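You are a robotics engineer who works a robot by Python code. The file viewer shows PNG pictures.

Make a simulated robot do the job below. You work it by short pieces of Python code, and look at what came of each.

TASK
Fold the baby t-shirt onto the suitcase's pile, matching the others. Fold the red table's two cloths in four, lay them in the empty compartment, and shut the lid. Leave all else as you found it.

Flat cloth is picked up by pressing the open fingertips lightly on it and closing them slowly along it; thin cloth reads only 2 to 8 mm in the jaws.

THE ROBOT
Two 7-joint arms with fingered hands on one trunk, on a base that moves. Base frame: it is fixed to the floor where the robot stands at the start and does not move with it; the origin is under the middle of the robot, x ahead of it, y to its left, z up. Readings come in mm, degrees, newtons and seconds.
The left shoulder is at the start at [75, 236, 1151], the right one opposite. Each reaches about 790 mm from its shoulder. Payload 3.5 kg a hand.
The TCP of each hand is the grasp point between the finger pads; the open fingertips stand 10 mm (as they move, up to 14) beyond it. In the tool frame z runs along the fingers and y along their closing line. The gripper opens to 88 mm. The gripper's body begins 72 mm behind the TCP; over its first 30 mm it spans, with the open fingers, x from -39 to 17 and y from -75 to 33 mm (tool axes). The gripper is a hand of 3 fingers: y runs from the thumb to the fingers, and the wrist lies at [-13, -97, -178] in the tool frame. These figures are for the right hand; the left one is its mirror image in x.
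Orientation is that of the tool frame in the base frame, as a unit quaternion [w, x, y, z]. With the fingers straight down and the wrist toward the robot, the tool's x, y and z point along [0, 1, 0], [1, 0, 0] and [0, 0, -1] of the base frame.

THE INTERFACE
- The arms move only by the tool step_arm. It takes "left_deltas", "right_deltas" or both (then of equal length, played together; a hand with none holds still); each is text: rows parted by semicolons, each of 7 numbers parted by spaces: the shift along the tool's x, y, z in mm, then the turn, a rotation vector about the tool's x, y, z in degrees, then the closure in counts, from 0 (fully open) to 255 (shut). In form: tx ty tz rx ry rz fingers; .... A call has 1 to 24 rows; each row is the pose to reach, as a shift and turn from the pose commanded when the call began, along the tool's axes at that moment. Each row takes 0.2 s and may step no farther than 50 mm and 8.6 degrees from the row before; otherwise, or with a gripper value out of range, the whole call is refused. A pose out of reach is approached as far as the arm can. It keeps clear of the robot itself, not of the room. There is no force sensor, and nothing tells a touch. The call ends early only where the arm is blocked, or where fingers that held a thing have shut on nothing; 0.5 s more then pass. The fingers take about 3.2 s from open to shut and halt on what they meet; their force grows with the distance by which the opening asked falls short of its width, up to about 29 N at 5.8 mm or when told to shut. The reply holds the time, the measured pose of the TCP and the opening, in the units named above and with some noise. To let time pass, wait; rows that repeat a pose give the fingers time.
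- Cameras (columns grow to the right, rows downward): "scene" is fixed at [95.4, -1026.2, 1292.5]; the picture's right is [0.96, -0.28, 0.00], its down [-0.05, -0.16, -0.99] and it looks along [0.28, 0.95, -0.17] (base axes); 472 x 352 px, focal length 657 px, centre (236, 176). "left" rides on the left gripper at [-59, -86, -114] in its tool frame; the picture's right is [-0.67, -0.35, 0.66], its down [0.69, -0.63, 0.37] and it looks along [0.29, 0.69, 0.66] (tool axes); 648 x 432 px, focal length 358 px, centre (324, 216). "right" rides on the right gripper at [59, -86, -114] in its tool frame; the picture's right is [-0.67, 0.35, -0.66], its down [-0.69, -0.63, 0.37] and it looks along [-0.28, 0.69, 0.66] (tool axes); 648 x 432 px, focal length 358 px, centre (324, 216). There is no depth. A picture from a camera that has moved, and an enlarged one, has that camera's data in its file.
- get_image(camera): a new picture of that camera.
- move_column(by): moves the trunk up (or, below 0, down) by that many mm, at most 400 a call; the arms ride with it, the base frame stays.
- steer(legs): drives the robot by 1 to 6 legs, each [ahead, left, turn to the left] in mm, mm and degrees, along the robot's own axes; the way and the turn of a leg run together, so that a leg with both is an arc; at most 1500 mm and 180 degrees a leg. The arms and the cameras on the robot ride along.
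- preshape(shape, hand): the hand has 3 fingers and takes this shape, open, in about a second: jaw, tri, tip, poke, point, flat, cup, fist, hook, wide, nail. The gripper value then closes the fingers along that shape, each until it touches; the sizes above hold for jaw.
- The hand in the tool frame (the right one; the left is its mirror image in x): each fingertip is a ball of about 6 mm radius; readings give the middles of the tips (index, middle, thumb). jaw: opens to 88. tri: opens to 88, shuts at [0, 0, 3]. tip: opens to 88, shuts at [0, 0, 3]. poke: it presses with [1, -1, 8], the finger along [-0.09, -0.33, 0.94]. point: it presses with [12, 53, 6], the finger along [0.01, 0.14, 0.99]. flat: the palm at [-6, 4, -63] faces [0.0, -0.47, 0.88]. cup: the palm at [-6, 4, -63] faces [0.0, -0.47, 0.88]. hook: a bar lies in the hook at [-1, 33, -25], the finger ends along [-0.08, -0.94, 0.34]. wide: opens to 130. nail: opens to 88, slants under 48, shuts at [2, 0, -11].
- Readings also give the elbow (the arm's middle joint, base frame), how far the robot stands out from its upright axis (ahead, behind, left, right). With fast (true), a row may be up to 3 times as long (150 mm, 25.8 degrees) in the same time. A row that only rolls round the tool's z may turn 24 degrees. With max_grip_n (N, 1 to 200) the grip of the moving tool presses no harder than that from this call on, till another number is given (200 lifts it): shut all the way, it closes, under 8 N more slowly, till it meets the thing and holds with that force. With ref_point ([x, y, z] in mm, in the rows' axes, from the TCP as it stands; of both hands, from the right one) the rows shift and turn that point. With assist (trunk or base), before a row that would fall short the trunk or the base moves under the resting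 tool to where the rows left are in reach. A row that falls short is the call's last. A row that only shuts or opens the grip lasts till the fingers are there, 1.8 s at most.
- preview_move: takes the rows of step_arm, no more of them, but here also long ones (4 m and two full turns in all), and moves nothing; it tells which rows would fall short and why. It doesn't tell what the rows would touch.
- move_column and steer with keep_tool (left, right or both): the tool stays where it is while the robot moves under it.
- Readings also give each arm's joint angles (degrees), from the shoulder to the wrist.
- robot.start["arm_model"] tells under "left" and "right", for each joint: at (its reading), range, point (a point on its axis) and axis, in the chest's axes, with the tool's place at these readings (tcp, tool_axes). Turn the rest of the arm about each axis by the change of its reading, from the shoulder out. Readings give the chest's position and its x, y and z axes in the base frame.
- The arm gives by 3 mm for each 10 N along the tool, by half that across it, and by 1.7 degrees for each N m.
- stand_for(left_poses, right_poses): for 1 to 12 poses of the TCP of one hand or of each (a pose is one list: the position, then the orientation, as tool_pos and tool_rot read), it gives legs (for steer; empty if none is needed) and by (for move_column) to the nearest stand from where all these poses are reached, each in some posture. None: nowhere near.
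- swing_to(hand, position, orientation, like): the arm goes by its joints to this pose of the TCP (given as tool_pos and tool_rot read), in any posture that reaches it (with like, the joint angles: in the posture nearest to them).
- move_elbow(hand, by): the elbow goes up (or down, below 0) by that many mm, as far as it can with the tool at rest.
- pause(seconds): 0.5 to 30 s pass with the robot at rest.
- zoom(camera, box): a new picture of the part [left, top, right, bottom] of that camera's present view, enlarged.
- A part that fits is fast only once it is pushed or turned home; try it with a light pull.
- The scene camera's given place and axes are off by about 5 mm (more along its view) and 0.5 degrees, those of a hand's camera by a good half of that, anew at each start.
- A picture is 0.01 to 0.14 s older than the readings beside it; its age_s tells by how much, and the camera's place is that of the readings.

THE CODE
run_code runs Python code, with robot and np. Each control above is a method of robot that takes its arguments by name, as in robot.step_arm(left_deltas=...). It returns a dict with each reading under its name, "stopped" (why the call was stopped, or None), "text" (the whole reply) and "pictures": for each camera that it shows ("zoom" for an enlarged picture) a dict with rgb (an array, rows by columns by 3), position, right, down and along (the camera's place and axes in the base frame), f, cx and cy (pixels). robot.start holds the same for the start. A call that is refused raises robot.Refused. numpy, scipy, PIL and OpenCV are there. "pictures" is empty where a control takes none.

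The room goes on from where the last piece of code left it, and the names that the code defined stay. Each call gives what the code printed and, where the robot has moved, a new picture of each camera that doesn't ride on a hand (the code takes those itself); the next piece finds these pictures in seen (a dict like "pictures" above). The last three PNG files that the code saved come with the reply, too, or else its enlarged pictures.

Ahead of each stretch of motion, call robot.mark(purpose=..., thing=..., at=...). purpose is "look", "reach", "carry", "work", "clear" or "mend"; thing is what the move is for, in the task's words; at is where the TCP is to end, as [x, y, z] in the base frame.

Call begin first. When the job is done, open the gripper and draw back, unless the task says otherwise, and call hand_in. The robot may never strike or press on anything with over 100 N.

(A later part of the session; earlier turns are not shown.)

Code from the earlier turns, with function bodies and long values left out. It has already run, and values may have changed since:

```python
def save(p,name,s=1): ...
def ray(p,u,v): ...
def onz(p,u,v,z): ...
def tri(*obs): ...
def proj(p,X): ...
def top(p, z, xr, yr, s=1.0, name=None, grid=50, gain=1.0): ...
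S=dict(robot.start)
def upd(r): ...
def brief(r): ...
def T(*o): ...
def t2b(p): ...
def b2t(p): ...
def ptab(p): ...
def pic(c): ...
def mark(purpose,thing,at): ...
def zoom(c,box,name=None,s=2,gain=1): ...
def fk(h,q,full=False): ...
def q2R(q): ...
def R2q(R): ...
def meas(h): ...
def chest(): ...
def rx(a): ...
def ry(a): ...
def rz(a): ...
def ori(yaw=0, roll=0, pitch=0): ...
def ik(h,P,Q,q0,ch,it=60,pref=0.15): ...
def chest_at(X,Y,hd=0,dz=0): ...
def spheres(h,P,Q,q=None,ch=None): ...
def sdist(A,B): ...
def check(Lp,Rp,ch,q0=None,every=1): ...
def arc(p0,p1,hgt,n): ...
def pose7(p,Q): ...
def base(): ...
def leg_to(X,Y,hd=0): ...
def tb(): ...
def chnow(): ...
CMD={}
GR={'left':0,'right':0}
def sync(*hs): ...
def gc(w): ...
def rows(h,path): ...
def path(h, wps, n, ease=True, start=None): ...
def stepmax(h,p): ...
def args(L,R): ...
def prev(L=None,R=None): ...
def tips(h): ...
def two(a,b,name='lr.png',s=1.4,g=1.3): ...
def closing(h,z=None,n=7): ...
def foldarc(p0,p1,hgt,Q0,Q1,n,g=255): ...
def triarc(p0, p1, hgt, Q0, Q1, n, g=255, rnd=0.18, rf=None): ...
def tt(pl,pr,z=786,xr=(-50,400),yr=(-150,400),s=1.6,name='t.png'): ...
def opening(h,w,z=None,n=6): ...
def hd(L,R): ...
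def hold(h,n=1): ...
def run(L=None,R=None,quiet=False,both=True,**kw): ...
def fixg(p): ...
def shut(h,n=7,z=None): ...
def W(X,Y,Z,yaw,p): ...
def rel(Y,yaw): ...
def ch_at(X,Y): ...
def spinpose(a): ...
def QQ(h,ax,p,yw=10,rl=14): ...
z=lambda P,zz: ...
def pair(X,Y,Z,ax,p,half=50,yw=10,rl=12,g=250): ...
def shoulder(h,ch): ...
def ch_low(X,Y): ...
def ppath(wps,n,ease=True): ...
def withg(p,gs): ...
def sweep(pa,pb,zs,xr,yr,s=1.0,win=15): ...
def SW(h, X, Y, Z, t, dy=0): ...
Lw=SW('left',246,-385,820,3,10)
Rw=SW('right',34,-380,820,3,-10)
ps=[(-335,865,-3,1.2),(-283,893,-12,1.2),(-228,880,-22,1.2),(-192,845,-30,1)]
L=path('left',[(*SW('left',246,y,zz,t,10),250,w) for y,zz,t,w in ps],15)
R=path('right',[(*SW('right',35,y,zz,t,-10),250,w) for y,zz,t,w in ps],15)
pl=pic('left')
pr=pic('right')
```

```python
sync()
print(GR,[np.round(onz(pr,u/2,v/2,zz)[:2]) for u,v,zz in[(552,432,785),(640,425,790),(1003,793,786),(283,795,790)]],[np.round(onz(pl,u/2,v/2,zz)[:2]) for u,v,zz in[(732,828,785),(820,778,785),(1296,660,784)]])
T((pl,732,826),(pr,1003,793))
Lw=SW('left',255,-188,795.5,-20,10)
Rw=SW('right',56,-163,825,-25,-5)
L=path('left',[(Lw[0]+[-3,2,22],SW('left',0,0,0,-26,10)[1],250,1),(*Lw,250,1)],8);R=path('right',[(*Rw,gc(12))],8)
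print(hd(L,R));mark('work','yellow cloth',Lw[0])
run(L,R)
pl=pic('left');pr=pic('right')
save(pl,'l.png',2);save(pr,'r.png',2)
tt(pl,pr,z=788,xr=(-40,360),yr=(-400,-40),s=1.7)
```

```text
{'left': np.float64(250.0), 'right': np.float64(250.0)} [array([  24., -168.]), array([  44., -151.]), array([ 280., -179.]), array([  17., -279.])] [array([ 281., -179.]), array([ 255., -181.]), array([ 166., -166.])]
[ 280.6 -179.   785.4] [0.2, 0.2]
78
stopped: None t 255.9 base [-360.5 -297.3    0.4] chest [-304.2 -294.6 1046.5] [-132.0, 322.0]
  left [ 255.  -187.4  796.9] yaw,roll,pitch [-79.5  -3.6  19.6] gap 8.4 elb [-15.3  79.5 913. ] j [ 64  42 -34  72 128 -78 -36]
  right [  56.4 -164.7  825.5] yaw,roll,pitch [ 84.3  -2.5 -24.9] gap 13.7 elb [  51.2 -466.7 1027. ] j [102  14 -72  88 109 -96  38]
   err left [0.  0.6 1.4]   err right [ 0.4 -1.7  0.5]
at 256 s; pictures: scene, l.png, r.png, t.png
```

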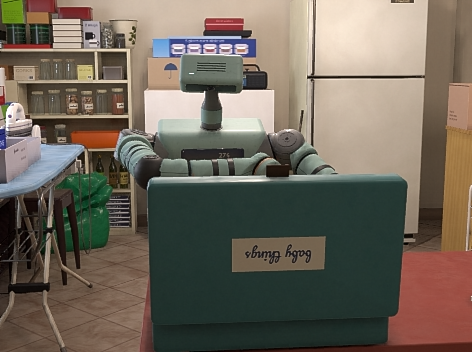

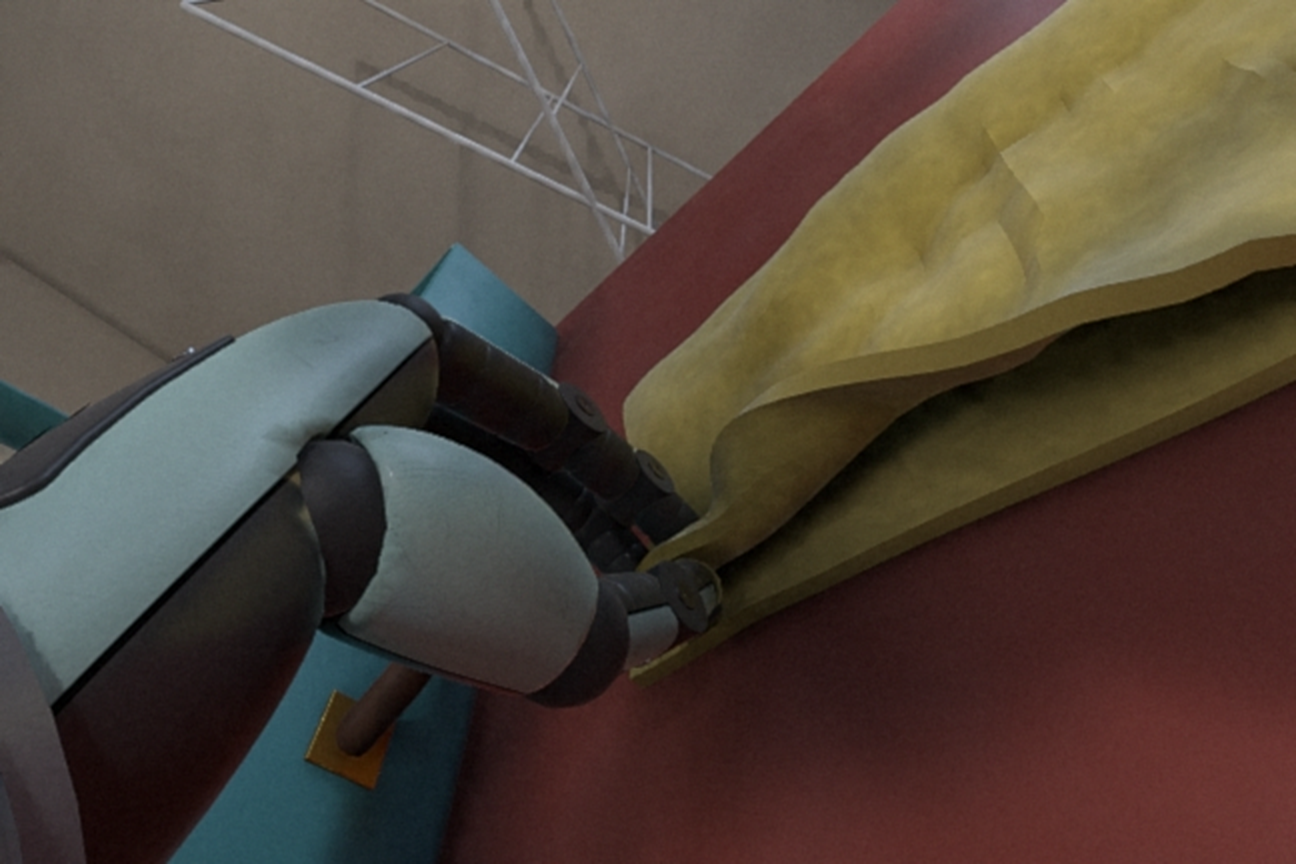

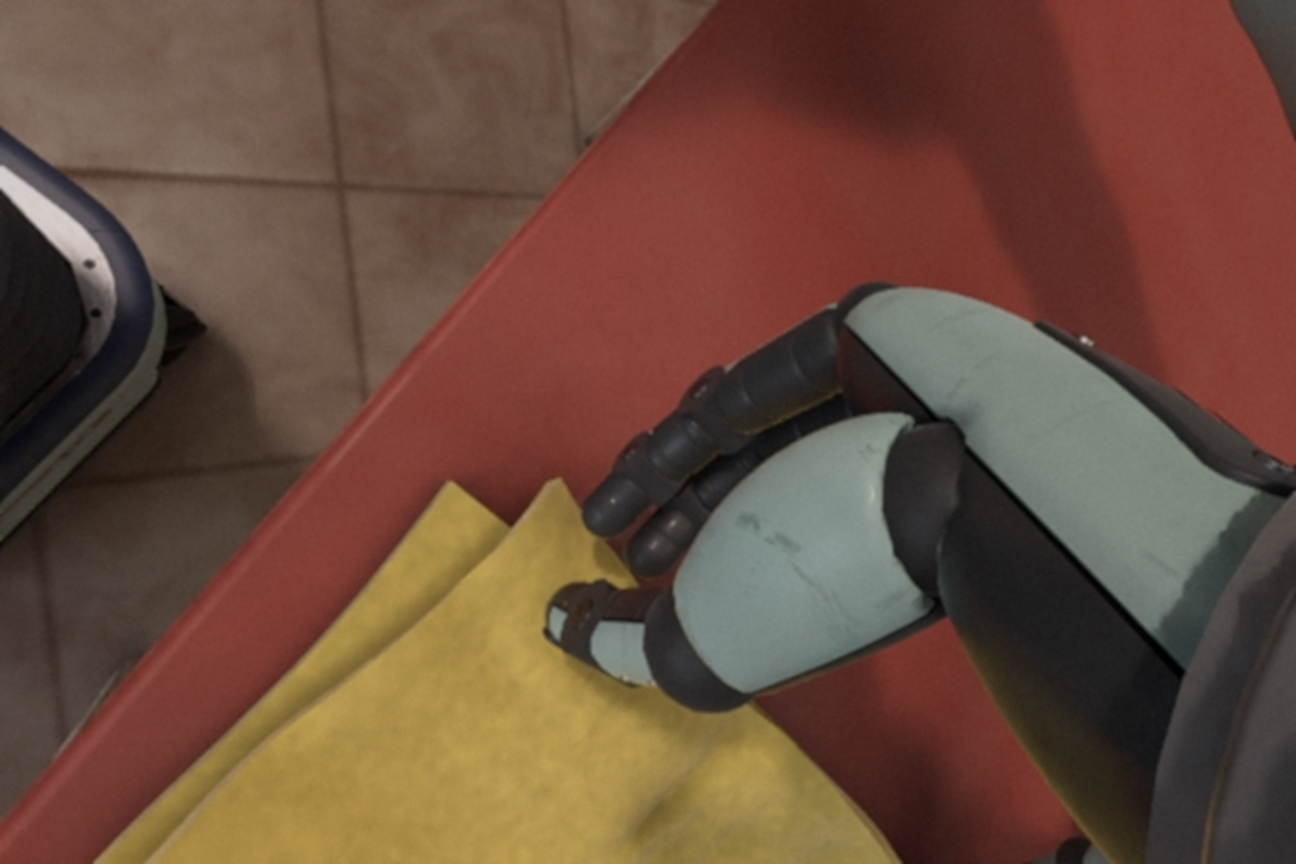

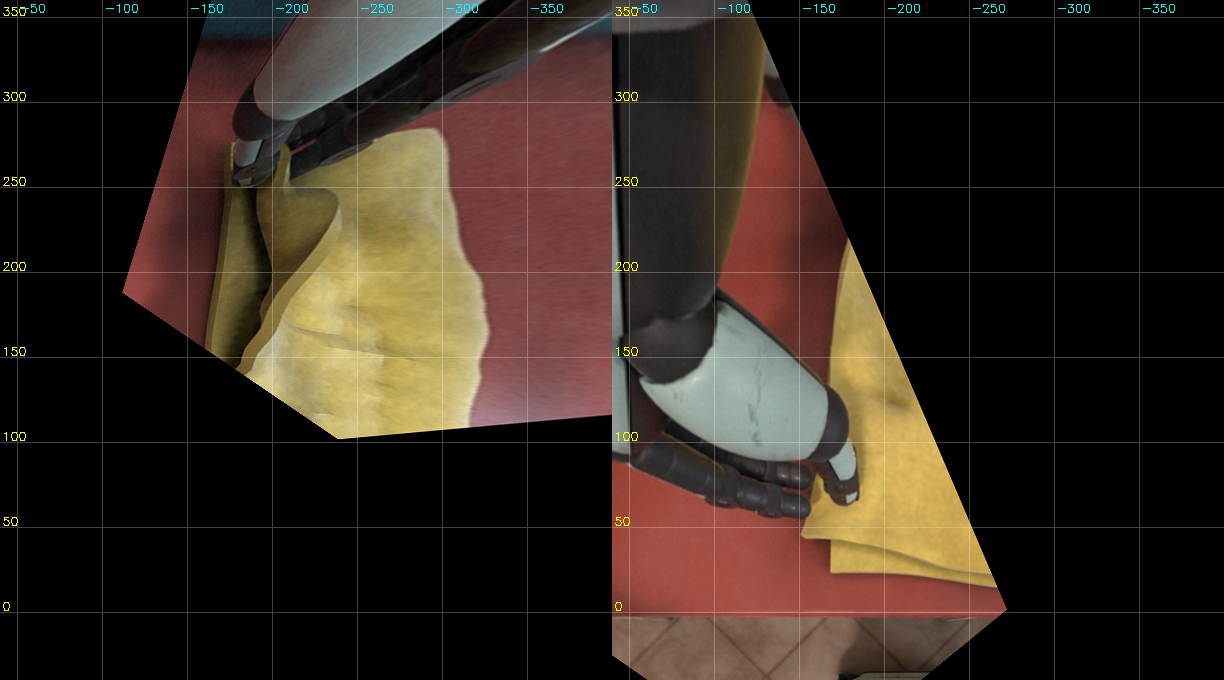

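```python
Q=SW('right',0,0,0,-25,-8)[1]
ti=np.array(S['right_fingertips'][0]);print(S['right_fingertips'])
def at_tip(p,Q,t): return np.array(p,float)-Q@t
R=path('right',[(at_tip([51,-159,789],Q,ti),Q,GR['right'])],5)
R+=path('right',[(at_tip([41,-162,789.3],Q,ti),Q,GR['right'],1),(at_tip([31,-168,790.5],Q,ti),Q,GR['right'],1)],6,start=R[-1])
mark('mend','yellow cloth',R[-1][0])
run(None,R);print(tips('right'))
pl=pic('left');pr=pic('right')
save(pl,'l.png',2);save(pr,'r.png',2)
tt(pl,pr,z=788,xr=(-40,360),yr=(-400,-40),s=1.7)
```

```text
[[4.7, 12.0, 2.9], [-8.9, 11.9, 2.8], [-0.1, -13.3, 2.2]]
stopped: None t 258.5 base [-360.5 -297.3    0.4] chest [-304.2 -294.6 1046.5] [-132.0, 322.0]
  left [ 254.9 -187.3  796.9] yaw,roll,pitch [-79.5  -3.6  19.6] gap 8.4 elb [-15.3  79.5 913. ] j [ 64  42 -34  72 128 -78 -36]
  right [  34.4 -179.5  798.6] yaw,roll,pitch [ 81.4  -3.8 -24.7] gap 14.4 elb [  51.9 -480.9 1014. ] j [ 99  16 -76  96 103 -93  46]
   err left [-0.1  0.7  1.4]   err right [ 0.4 -1.4  0.2]
[[  31.  -169.   789.5]
 [  45.4 -170.5  790.8]
 [  32.7 -192.4  802.2]]
at 258 s; pictures: scene, l.png, r.png, t.png
```

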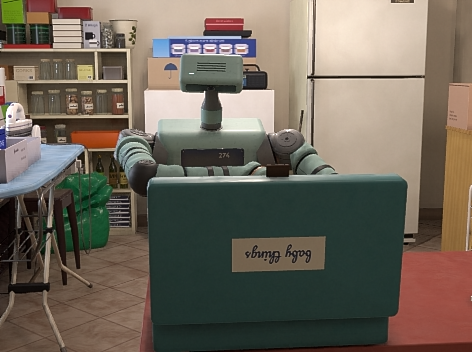

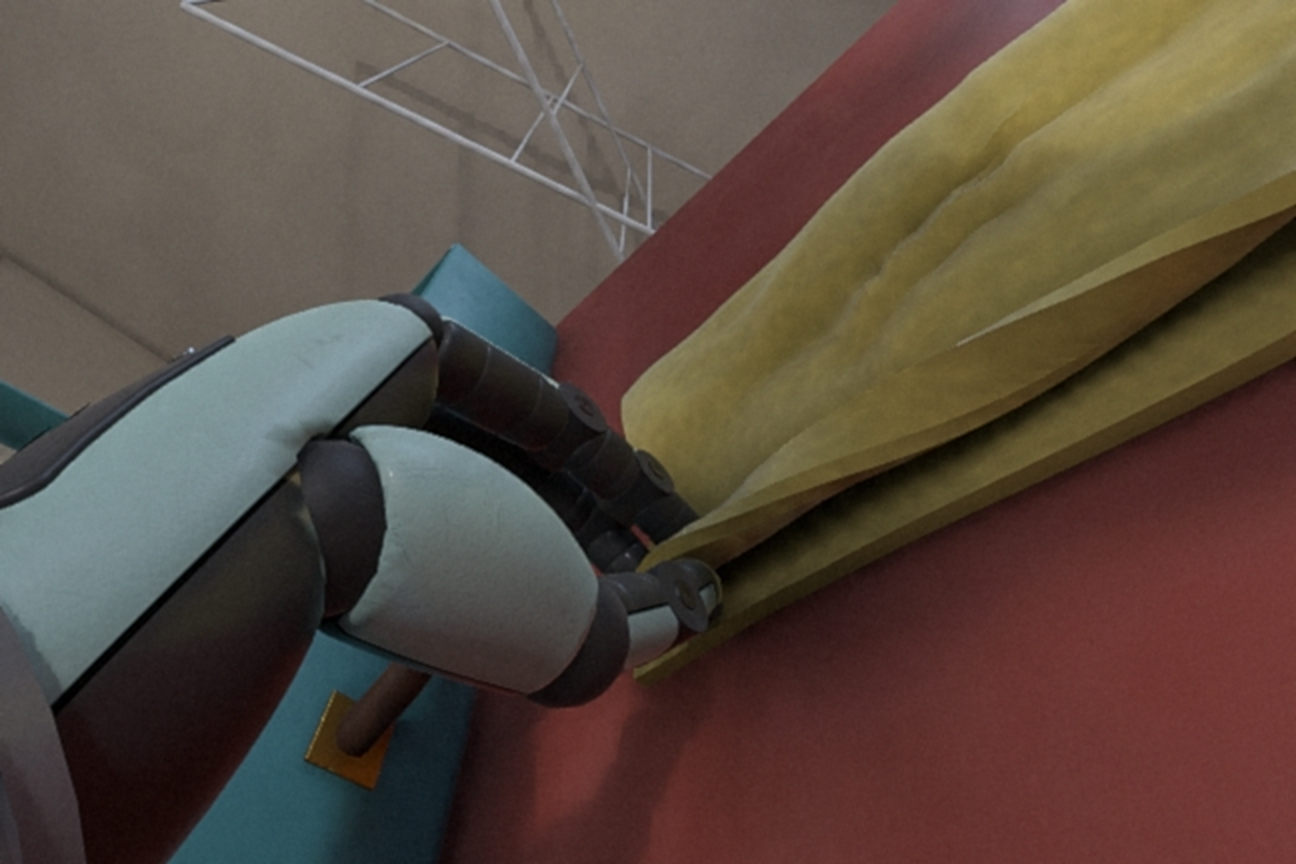

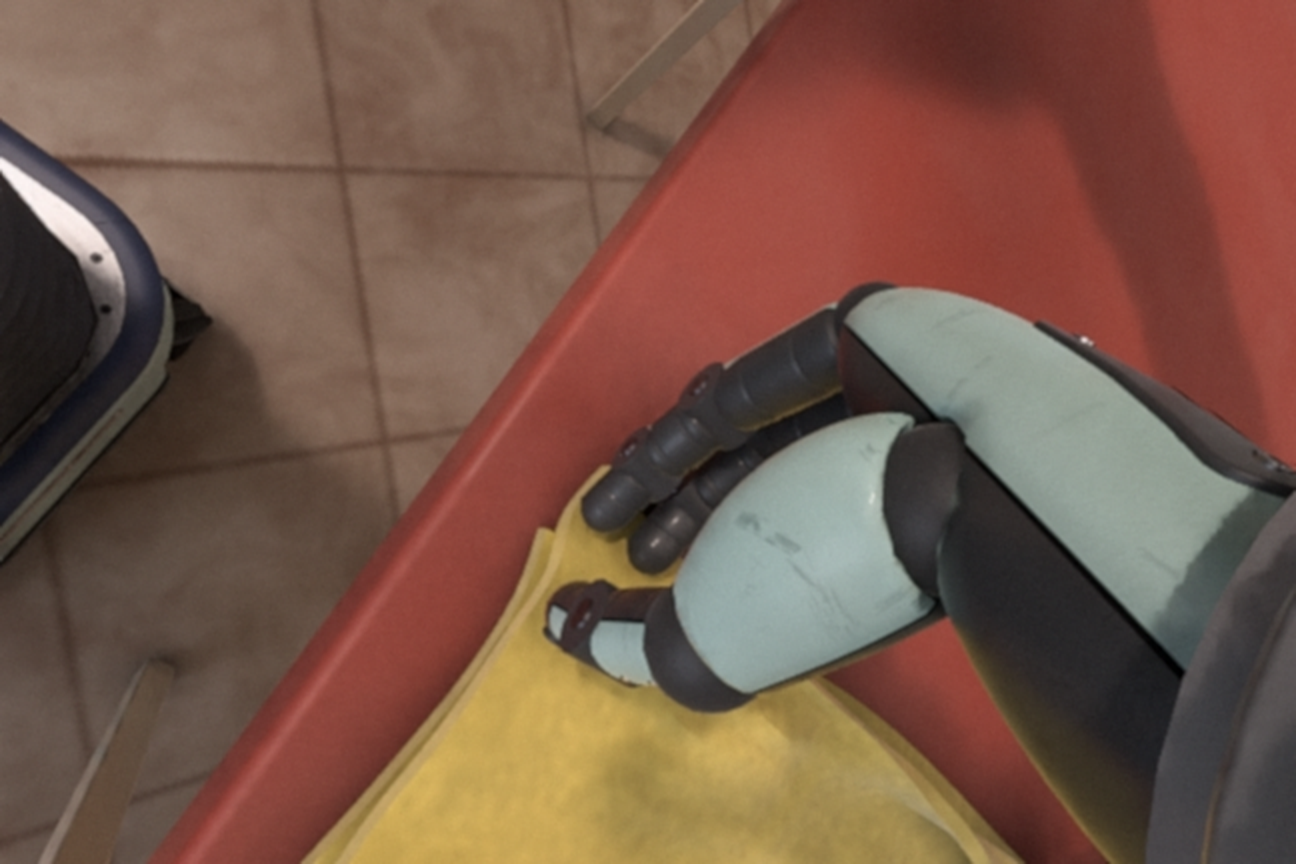

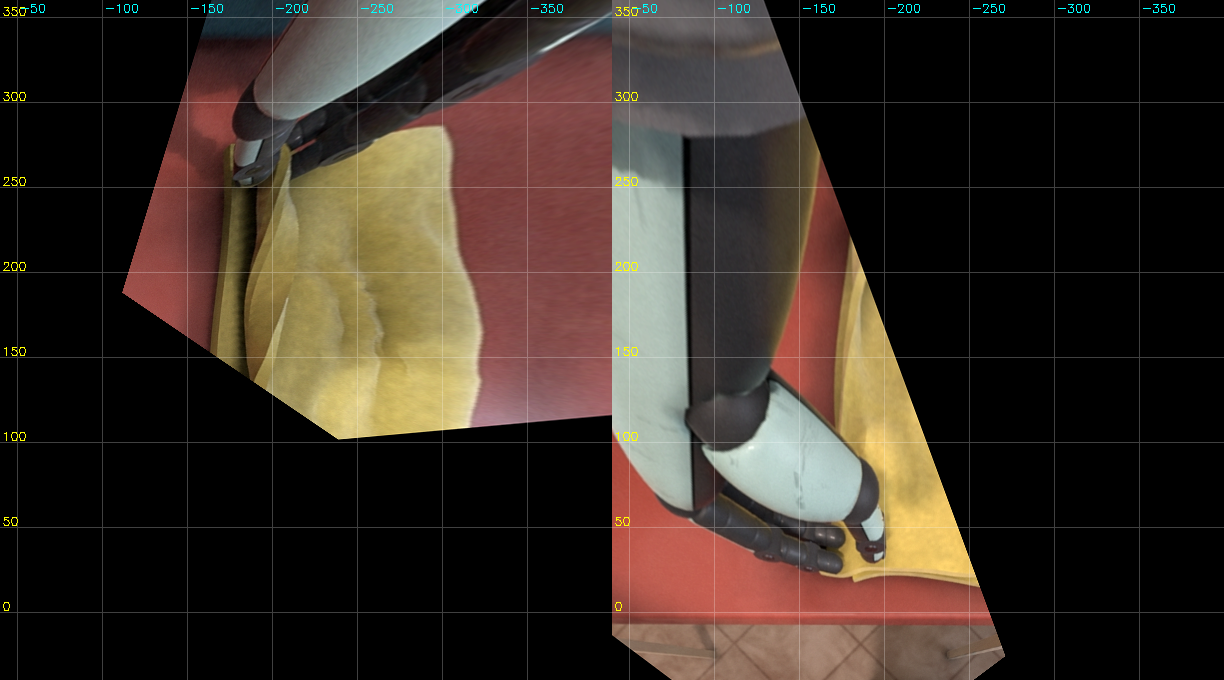

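```python
Q=CMD['left'][1];g=gc(28)
L=path('left',[([255,-187,800],Q,g)],6,ease=False)
L+=path('left',[([255,-165,799],SW('left',0,0,0,-12,10)[1],g,1),([250,-150,850],SW('left',0,0,0,-5,15)[1],g,1.2)],7,start=L[-1])
R=hold('right',6)+path('right',[([36,-180,825],None,gc(20),1),([36,-200,865],SW('right',0,0,0,-10,-15)[1],gc(26),1)],7)
print(hd(L,R),stepmax('left',L),stepmax('right',R));mark('clear','yellow cloth',[250,-150,850])
run(L,R)
pl=pic('left');pr=pic('right')
save(pl,'l.png',2);save(pr,'r.png',2)
tt(pl,pr,z=788,xr=(-40,360),yr=(-400,-40),s=1.7)
```

```text
104 (np.float64(18.343648445608828), np.float64(3.072117892076278)) (np.float64(14.6811197773176), np.float64(5.775748412052894))
stopped: None t 263.1 base [-360.5 -297.3    0.4] chest [-303.6 -294.9 1046.4] [-132.0, 322.0]
  left [ 249.9 -152.1  850.3] yaw,roll,pitch [-75.2  -1.3   4.7] gap 26.2 elb [ -7.5 107.5 971. ] j [ 73  52 -41  81 122 -83 -16]
  right [  36.3 -202.4  865.2] yaw,roll,pitch [75.  -2.6 -9.6] gap 24.7 elb [  56.3 -551.3 1027. ] j [ 97  30 -66 113  98 -88  54]
   err left [-0.1 -2.1  0.3]   err right [ 0.3 -2.4  0.2]
at 263 s; pictures: scene, l.png, r.png, t.png
```

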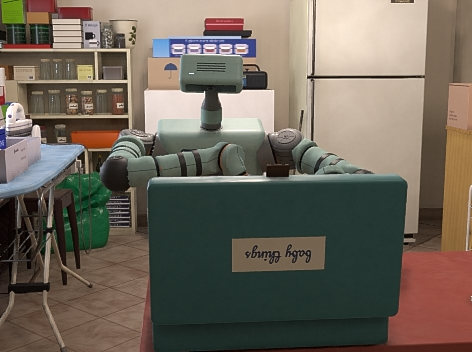

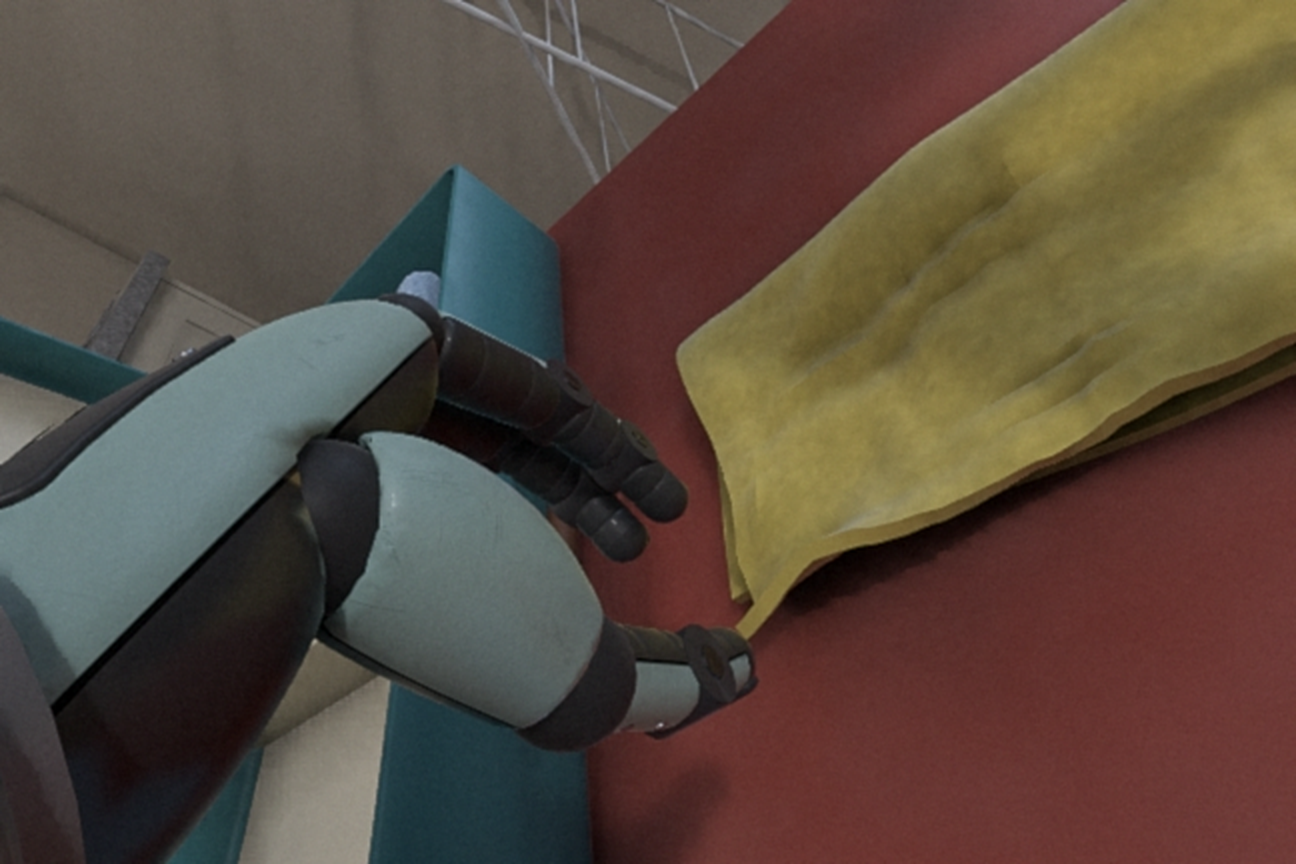

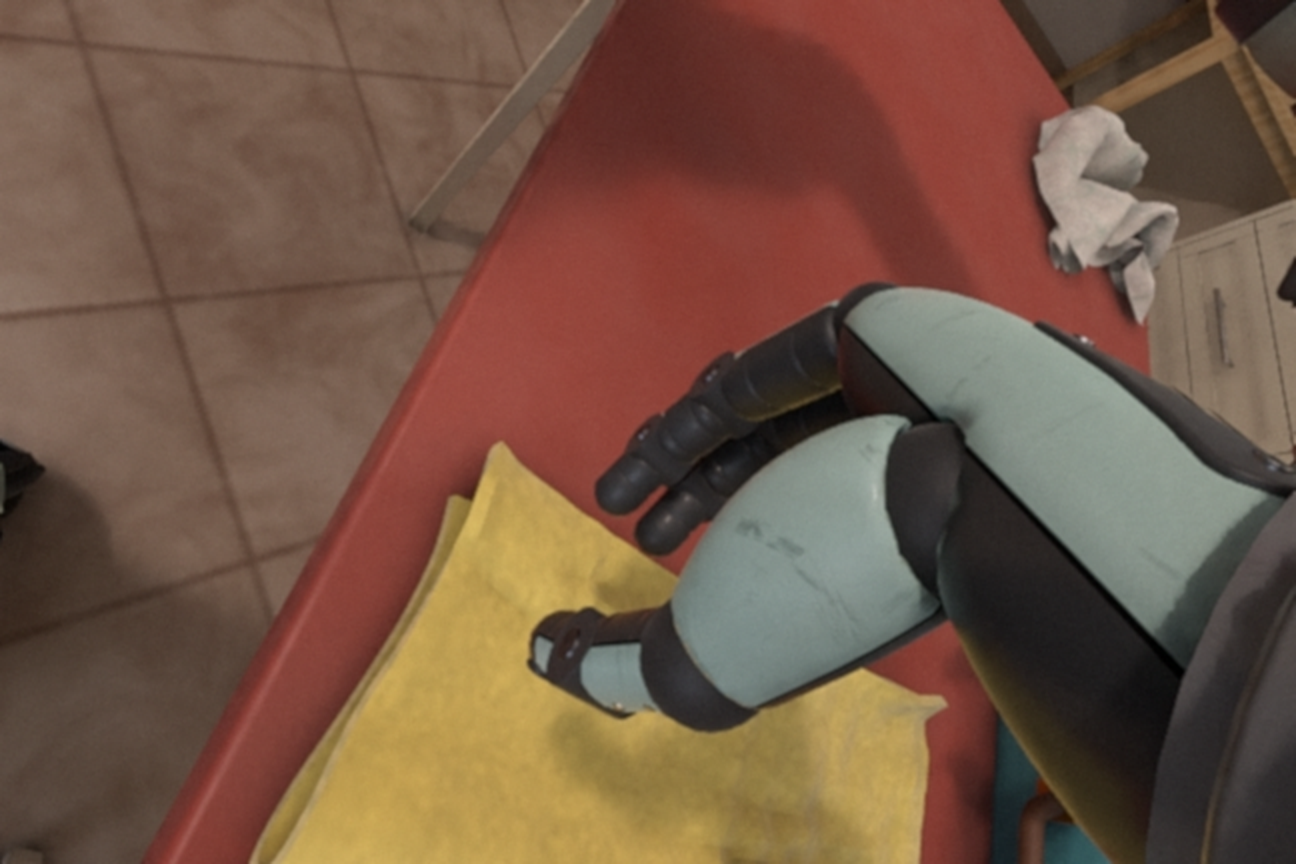

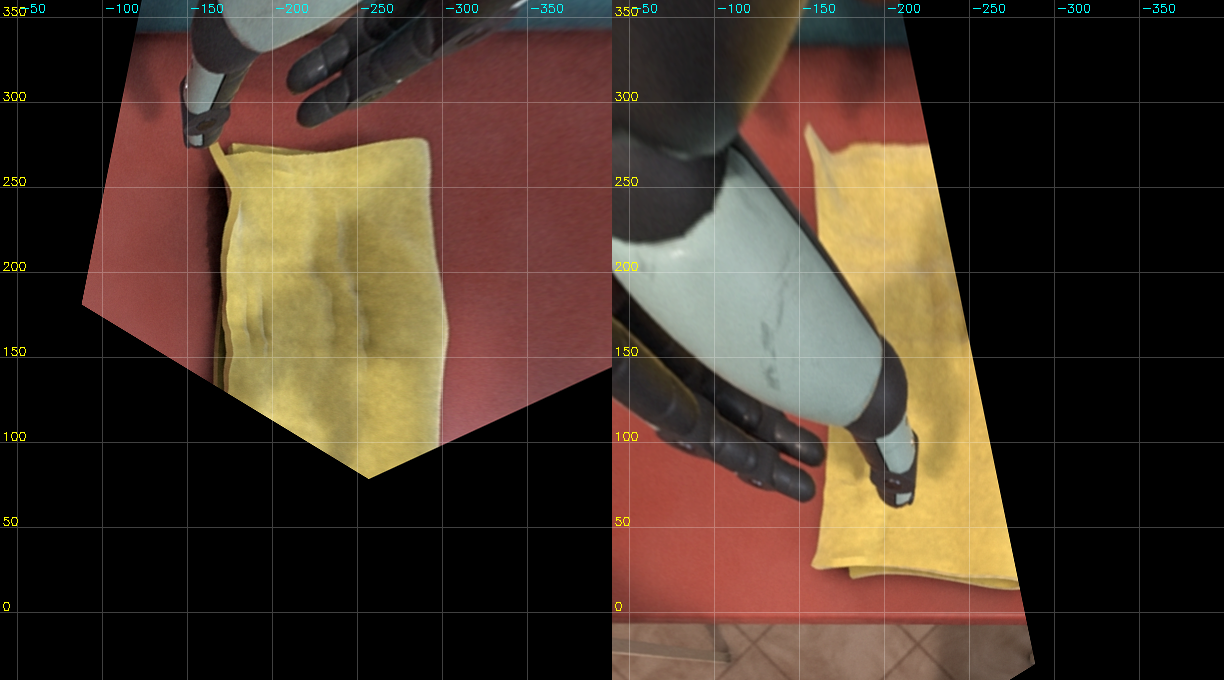

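```python
for half in (38,41):
    for yw,rl in[(10,18),(15,14),(20,10),(20,14),(25,8),(30,5)]:
        l,r_=pair(36,-228,792,0,4,half,yw,rl);print(half,yw,rl,hd([l],[r_]),end=' | ')
    print()
for B in[(-420,-230),(-440,-230)]:
    PP=[pair(36,-228,860,0,8,40,18,13),pair(36,-228,792,0,4,40,18,13),pair(150,-228,895,0,-5,40,18,13),pair(215,-228,870,0,-14,40,18,13),pair(258,-228,808,0,-20,40,18,13)]
    print(B);check([p[0] for p in PP],[p[1] for p in PP],ch_low(*B),q0={'left':[70,58,-65,126,48,-71,96],'right':[77,46,-73,128,54,-107,134]})
```

```text
38 10 18 18 | 38 15 14 16 | 38 20 10 16 | 38 20 14 33 | 38 25 8 25 | 38 30 5 15 | 
41 10 18 24 | 41 15 14 22 | 41 20 10 22 | 41 20 14 39 | 41 25 8 31 | 41 30 5 21 | 
(-420, -230)
0 l e0 q[ 76  56 -58 138  69 -94 110] mg6 el[-64 177 982] | r e0 q[ 79  54 -61 136  69 -94 112] mg8 el[ -56 -633  988] | d26
1 l e0 q[ 66  52 -59 133  60 -89 103] mg11 el[-83 176 929] | r e0 q[ 69  50 -62 131  59 -89 105] mg13 el[ -75 -633  933] | d26
2 l e0 q[ 87  52 -55 104  93 -85  82] mg40 el[ -37  144 1016] | r e0 q[ 88  50 -57 103  92 -84  83] mg41 el[ -34 -602 1020] | d26
3 l e0 q[ 89  41 -54  76 102 -86  65] mg62 el[ -17   93 1006] | r e0 q[ 90  39 -55  75 102 -85  66] mg62 el[ -15 -551 1009] | d26
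4 l e0 q[ 88  27 -49  48 101 -86  48] mg46 el[ -8  28 981] | r e0 q[ 90  25 -50  45 101 -86  47] mg43 el[  -8 -484  984] | d26
(-440, -230)
0 l e0 q[ 77  56 -58 134  68 -90 106] mg10 el[-83 177 986] | r e0 q[ 80  55 -61 133  68 -90 108] mg11 el[ -76 -634  993] | d26
1 l e0 q[ 68  52 -60 129  60 -85 100] mg15 el[-98 175 937] | r e0 q[ 70  51 -62 127  60 -85 102] mg17 el[ -90 -632  941] | d26
2 l e0 q[ 88  50 -56  99  93 -83  78] mg45 el[ -53  136 1019] | r e0 q[ 90  49 -58  97  93 -82  79] mg47 el[ -50 -595 1023] | d26
3 l e0 q[ 90  38 -54  69 103 -86  60] mg61 el[ -32   77 1008] | r e0 q[ 92  37 -55  68 102 -85  61] mg60 el[ -31 -536 1011] | d26
4 l e0 q[ 92  22 -47  32 101 -85  39] mg30 el[-24  -8 994] | r e0 q[ 94  19 -47  29 101 -85  37] mg27 el[ -25 -445  999] | d26
at 263 s; pictures: none, as the robot has not moved
```

```python
mark('reach','yellow cloth',[36,-268,860])
r=upd(robot.steer(legs=[leg_to(-422,-230)]));sync();print(r['stopped'],base(),meas('left')[0],meas('right')[0])
g=gc(32)
l,r_=pair(38,-228,850,0,6,43,16,14,g)
R=path('right',[([10,-250,875],ori(42,6,0),g,1),(*r_,1)],13)
L=path('left',[([120,-130,875],ori(-48,-5,4),g,1),(*l,1)],13)
print(hd(L,R),stepmax('left',L),stepmax('right',R));prev(L,R)
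```

```text
None (np.float64(-422.8470496263831), np.float64(-228.8878822093102), np.float64(0.10000000000000853)) [189.1 -90.6 849.6] [ -24.8 -139.1  864.9]
30 (np.float64(18.43011920191973), np.float64(6.366757717417539)) (np.float64(22.16728475661602), np.float64(7.05530428144994))
every row is in reach
left fingertips at the last pose, as now bent (base frame): [[607.0, 574.0, 850.0], [619.0, 567.0, 847.0], [630.0, 607.0, 845.0]]
right fingertips at the last pose, as now bent (base frame): [[544.0, 587.0, 850.0], [530.0, 586.0, 846.0], [535.0, 625.0, 845.0]]
at 265 s; pictures: scene
```

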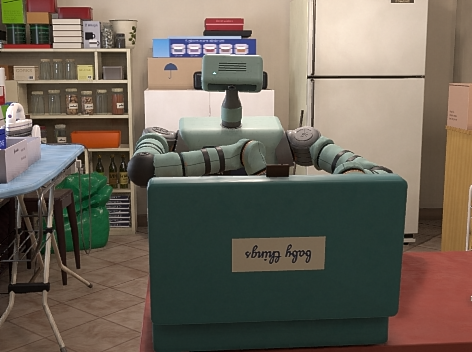

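```python
run(L,R)
pl=pic('left');pr=pic('right')
save(pl,'l.png',2);save(pr,'r.png',2)
tt(pl,pr,z=788,xr=(-40,330),yr=(-380,-80),s=2)
```

```text
stopped: None t 268.4 base [-422.7 -229.     0.1] chest [-366.4 -229.8 1046.4] [-132.0, 323.0]
  left [  37.6 -184.1  849.8] yaw,roll,pitch [-16.  -12.6   5.9] gap 30.0 elb [-74.2 179.2 967. ] j [ 72  54 -56 136  68 -95 110]
  right [  37.7 -270.3  849.9] yaw,roll,pitch [16.3 12.6  5.8] gap 31.2 elb [ -67.5 -638.3  991. ] j [ 78  56 -62 136  67 -91 112]
   err left [-0.4  0.9 -0.2]   err right [-0.3  0.7 -0.1]
at 268 s; pictures: scene, l.png, r.png, t.png
```

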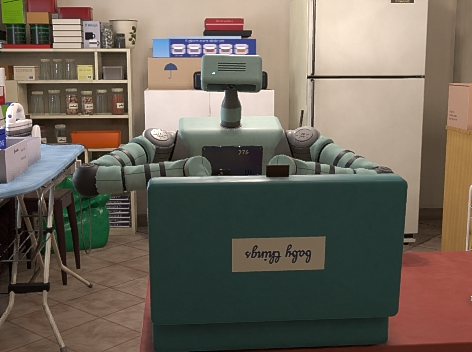

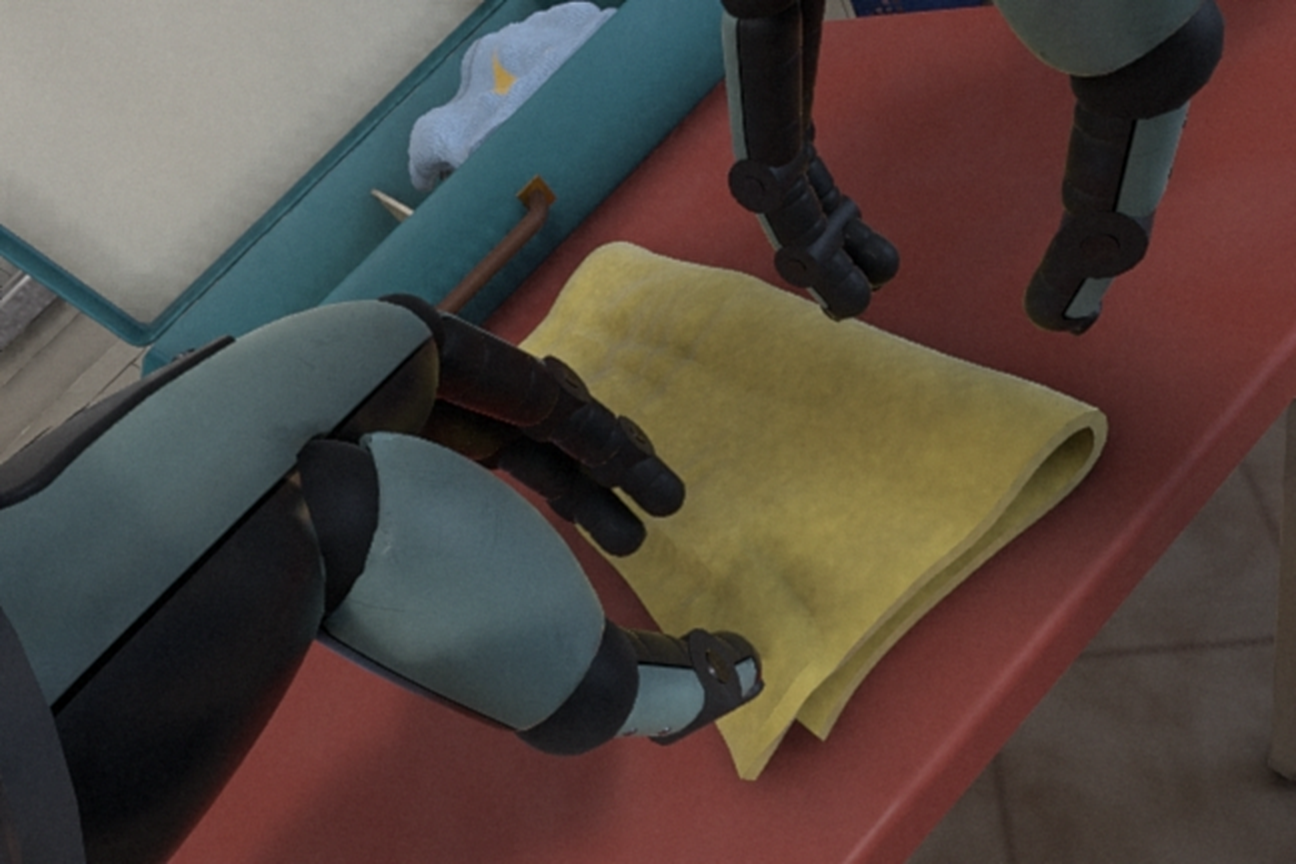

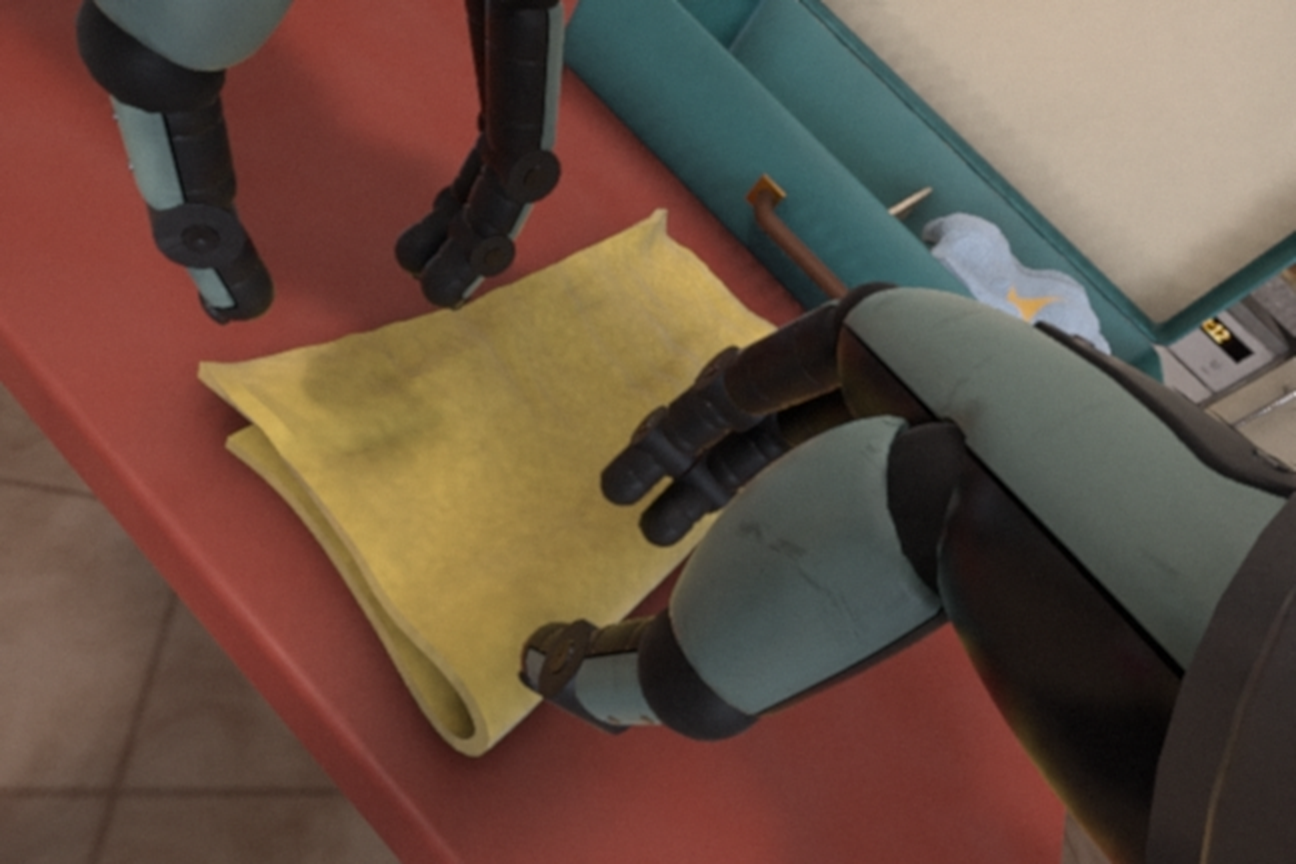

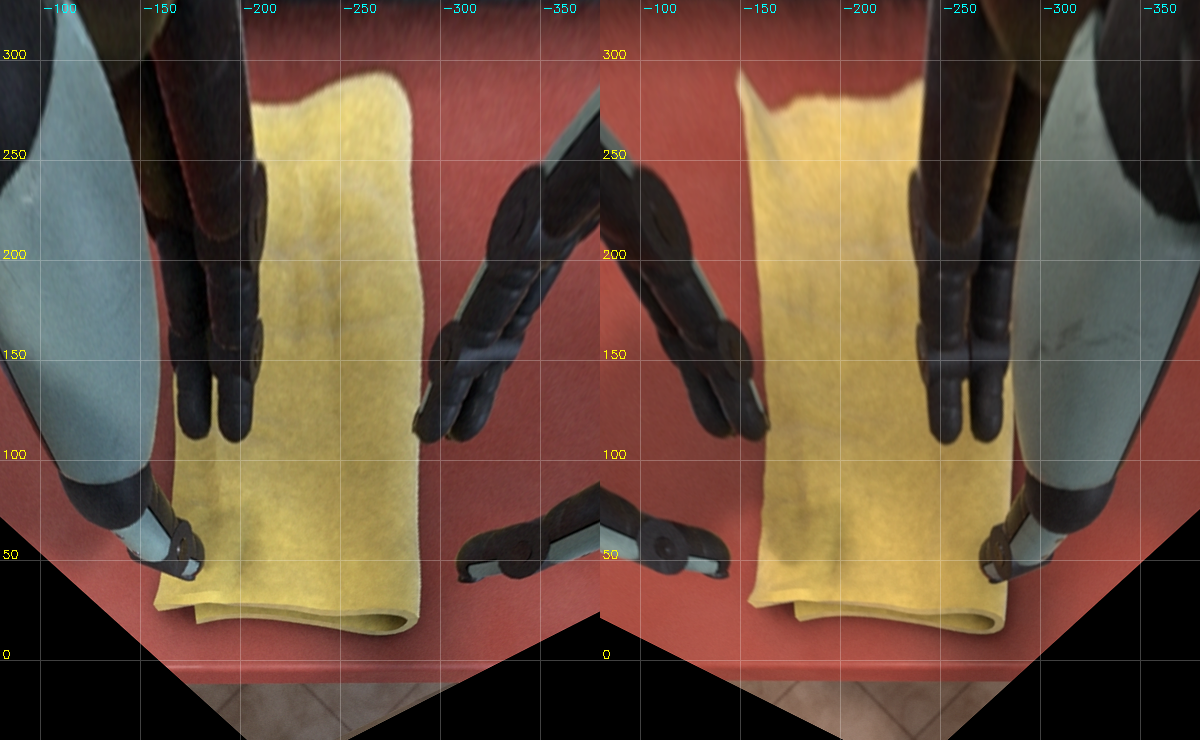

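```python
g=gc(39)
l,r_=pair(45,-229.5,794.3,-3,3,37.5,17,14,g)
print(l[0],r_[0],hd([l],[r_]))
R=path('right',[(*r_,1)],6);L=path('left',[(*l,1)],6)
mark('reach','yellow cloth',r_[0])
run(L,R);print(tips('left'),tips('right'))
pl=pic('left');pr=pic('right')
save(pl,'l.png',2);save(pr,'r.png',2)
```

```text
[  47.  -192.1  794.3] [  43.  -266.9  794.3] 22
stopped: None t 270.3 base [-422.7 -229.     0.1] chest [-367.5 -229.9 1046.6] [-132.0, 323.0]
  left [  46.7 -191.5  795.3] yaw,roll,pitch [-20.  -13.2   3.1] gap 38.4 elb [-85.8 175.9 935. ] j [ 66  52 -58 129  61 -84  98]
  right [  42.4 -266.5  795.1] yaw,roll,pitch [13.9 13.1  3.1] gap 39.1 elb [ -73.3 -629.2  954. ] j [ 72  52 -65 130  59 -88 111]
   err left [-0.3  0.5  1. ]   err right [-0.7  0.5  0.8]
[[  68.1 -205.4  794.6]
 [  72.8 -193.3  791.3]
 [  22.7 -183.2  792.1]] [[  65.4 -255.5  794.3]
 [  68.4 -268.1  791.6]
 [  16.9 -273.1  790.9]]
at 270 s; pictures: scene, l.png, r.png
```

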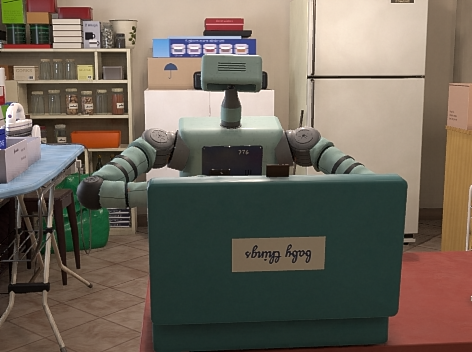

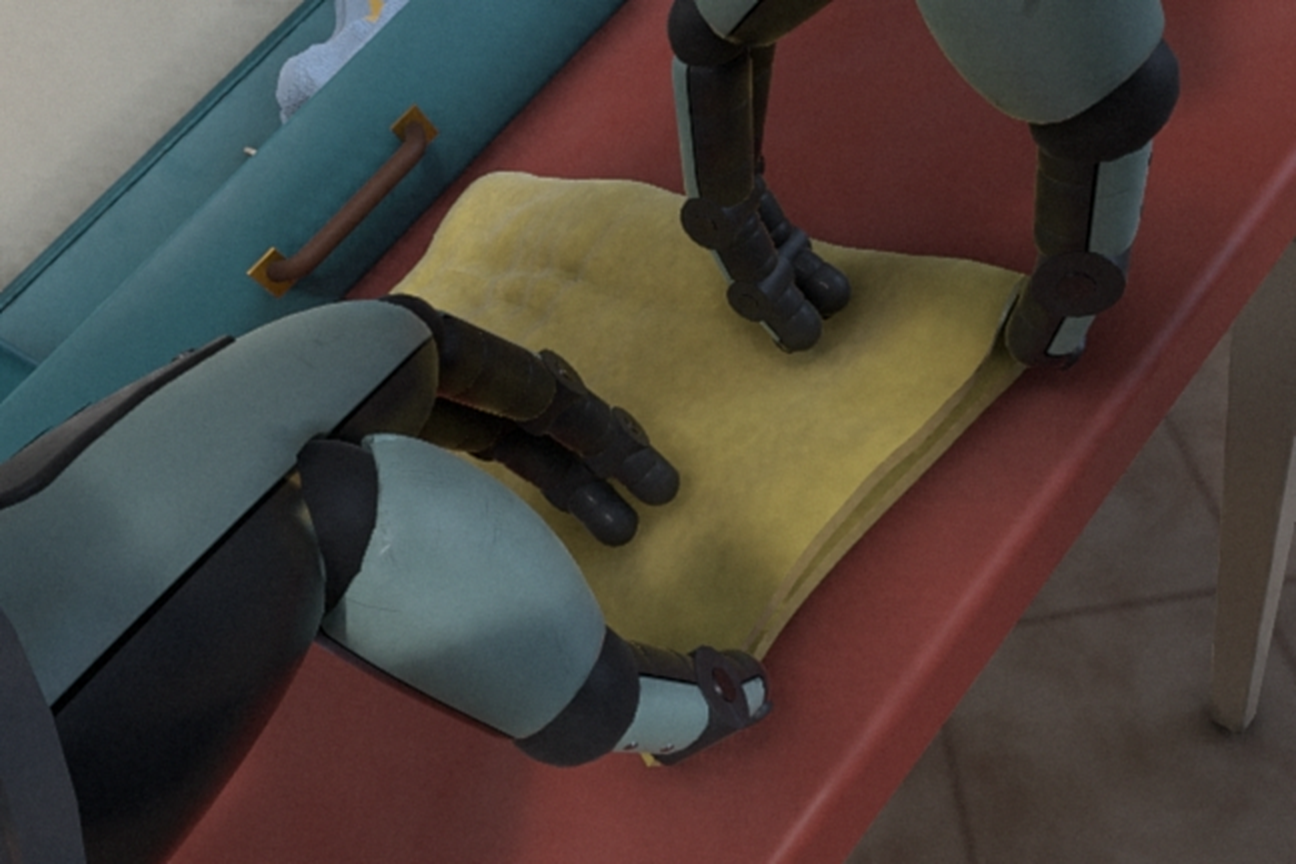

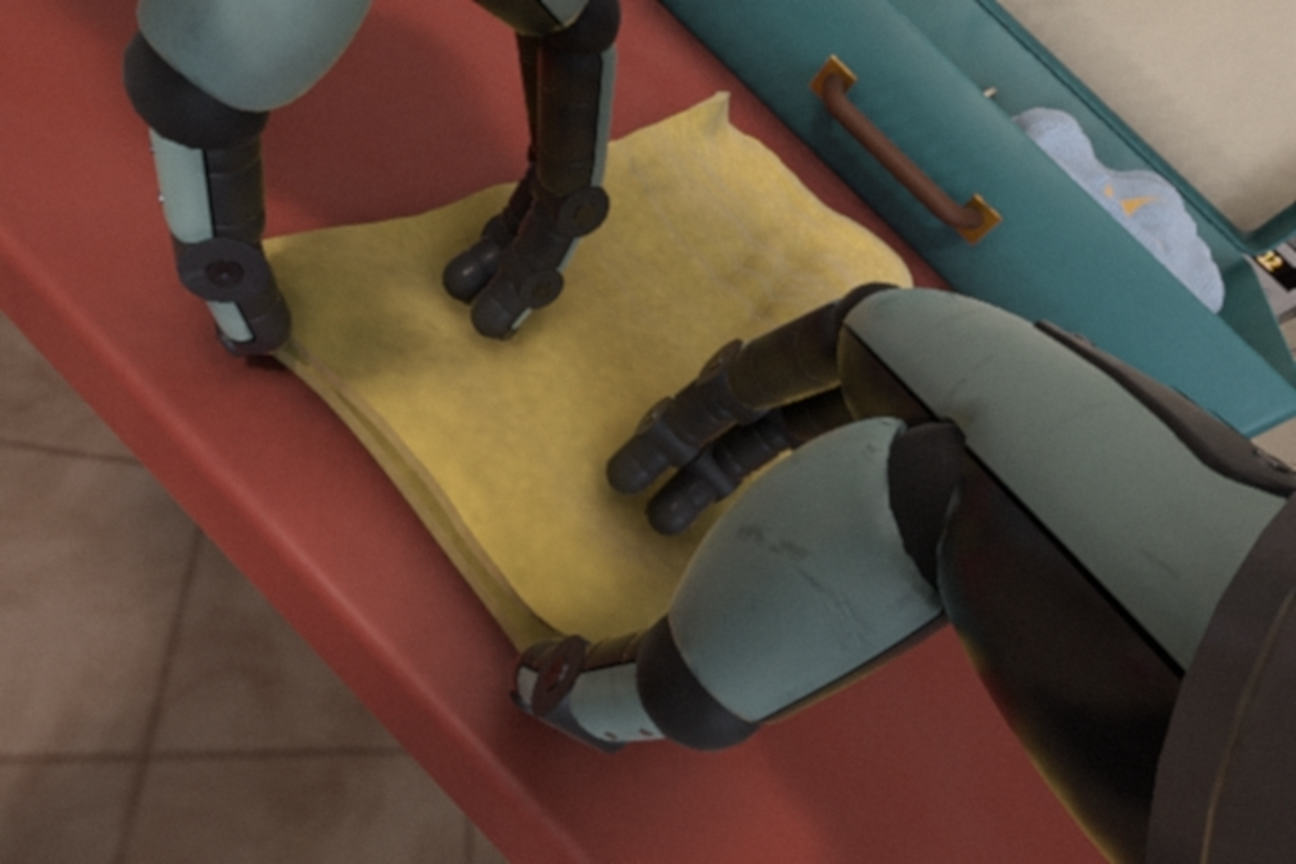

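```python
mark('work','yellow cloth',[43,-267,793.3])
run(shut('left',10,z=793.3),shut('right',10,z=793.3),max_grip_n=9)
print(tips('left'),tips('right'))
pl=pic('left');pr=pic('right')
save(pl,'l.png',2);save(pr,'r.png',2)
```

```text
stopped: None t 272.9 base [-422.7 -229.     0.1] chest [-367.2 -230.  1046.6] [-132.0, 323.0]
  left [  46.8 -192.3  795.2] yaw,roll,pitch [-20.1 -13.2   3.1] gap 12.9 elb [-84.8 176.1 934. ] j [ 66  51 -58 129  61 -84  98]
  right [  42.6 -266.   795.1] yaw,roll,pitch [14.  13.2  3.1] gap 12.5 elb [ -73.3 -629.2  953. ] j [ 72  52 -65 130  59 -88 111]
   err left [-0.2 -0.3  1.9]   err right [-0.5  1.   1.8]
[[  54.1 -200.9  794.9]
 [  61.5 -188.9  791.9]
 [  41.2 -191.1  793.5]] [[  49.9 -257.8  793.5]
 [  57.8 -270.3  791. ]
 [  35.3 -266.1  793.6]]
at 273 s; pictures: scene, l.png, r.png
```

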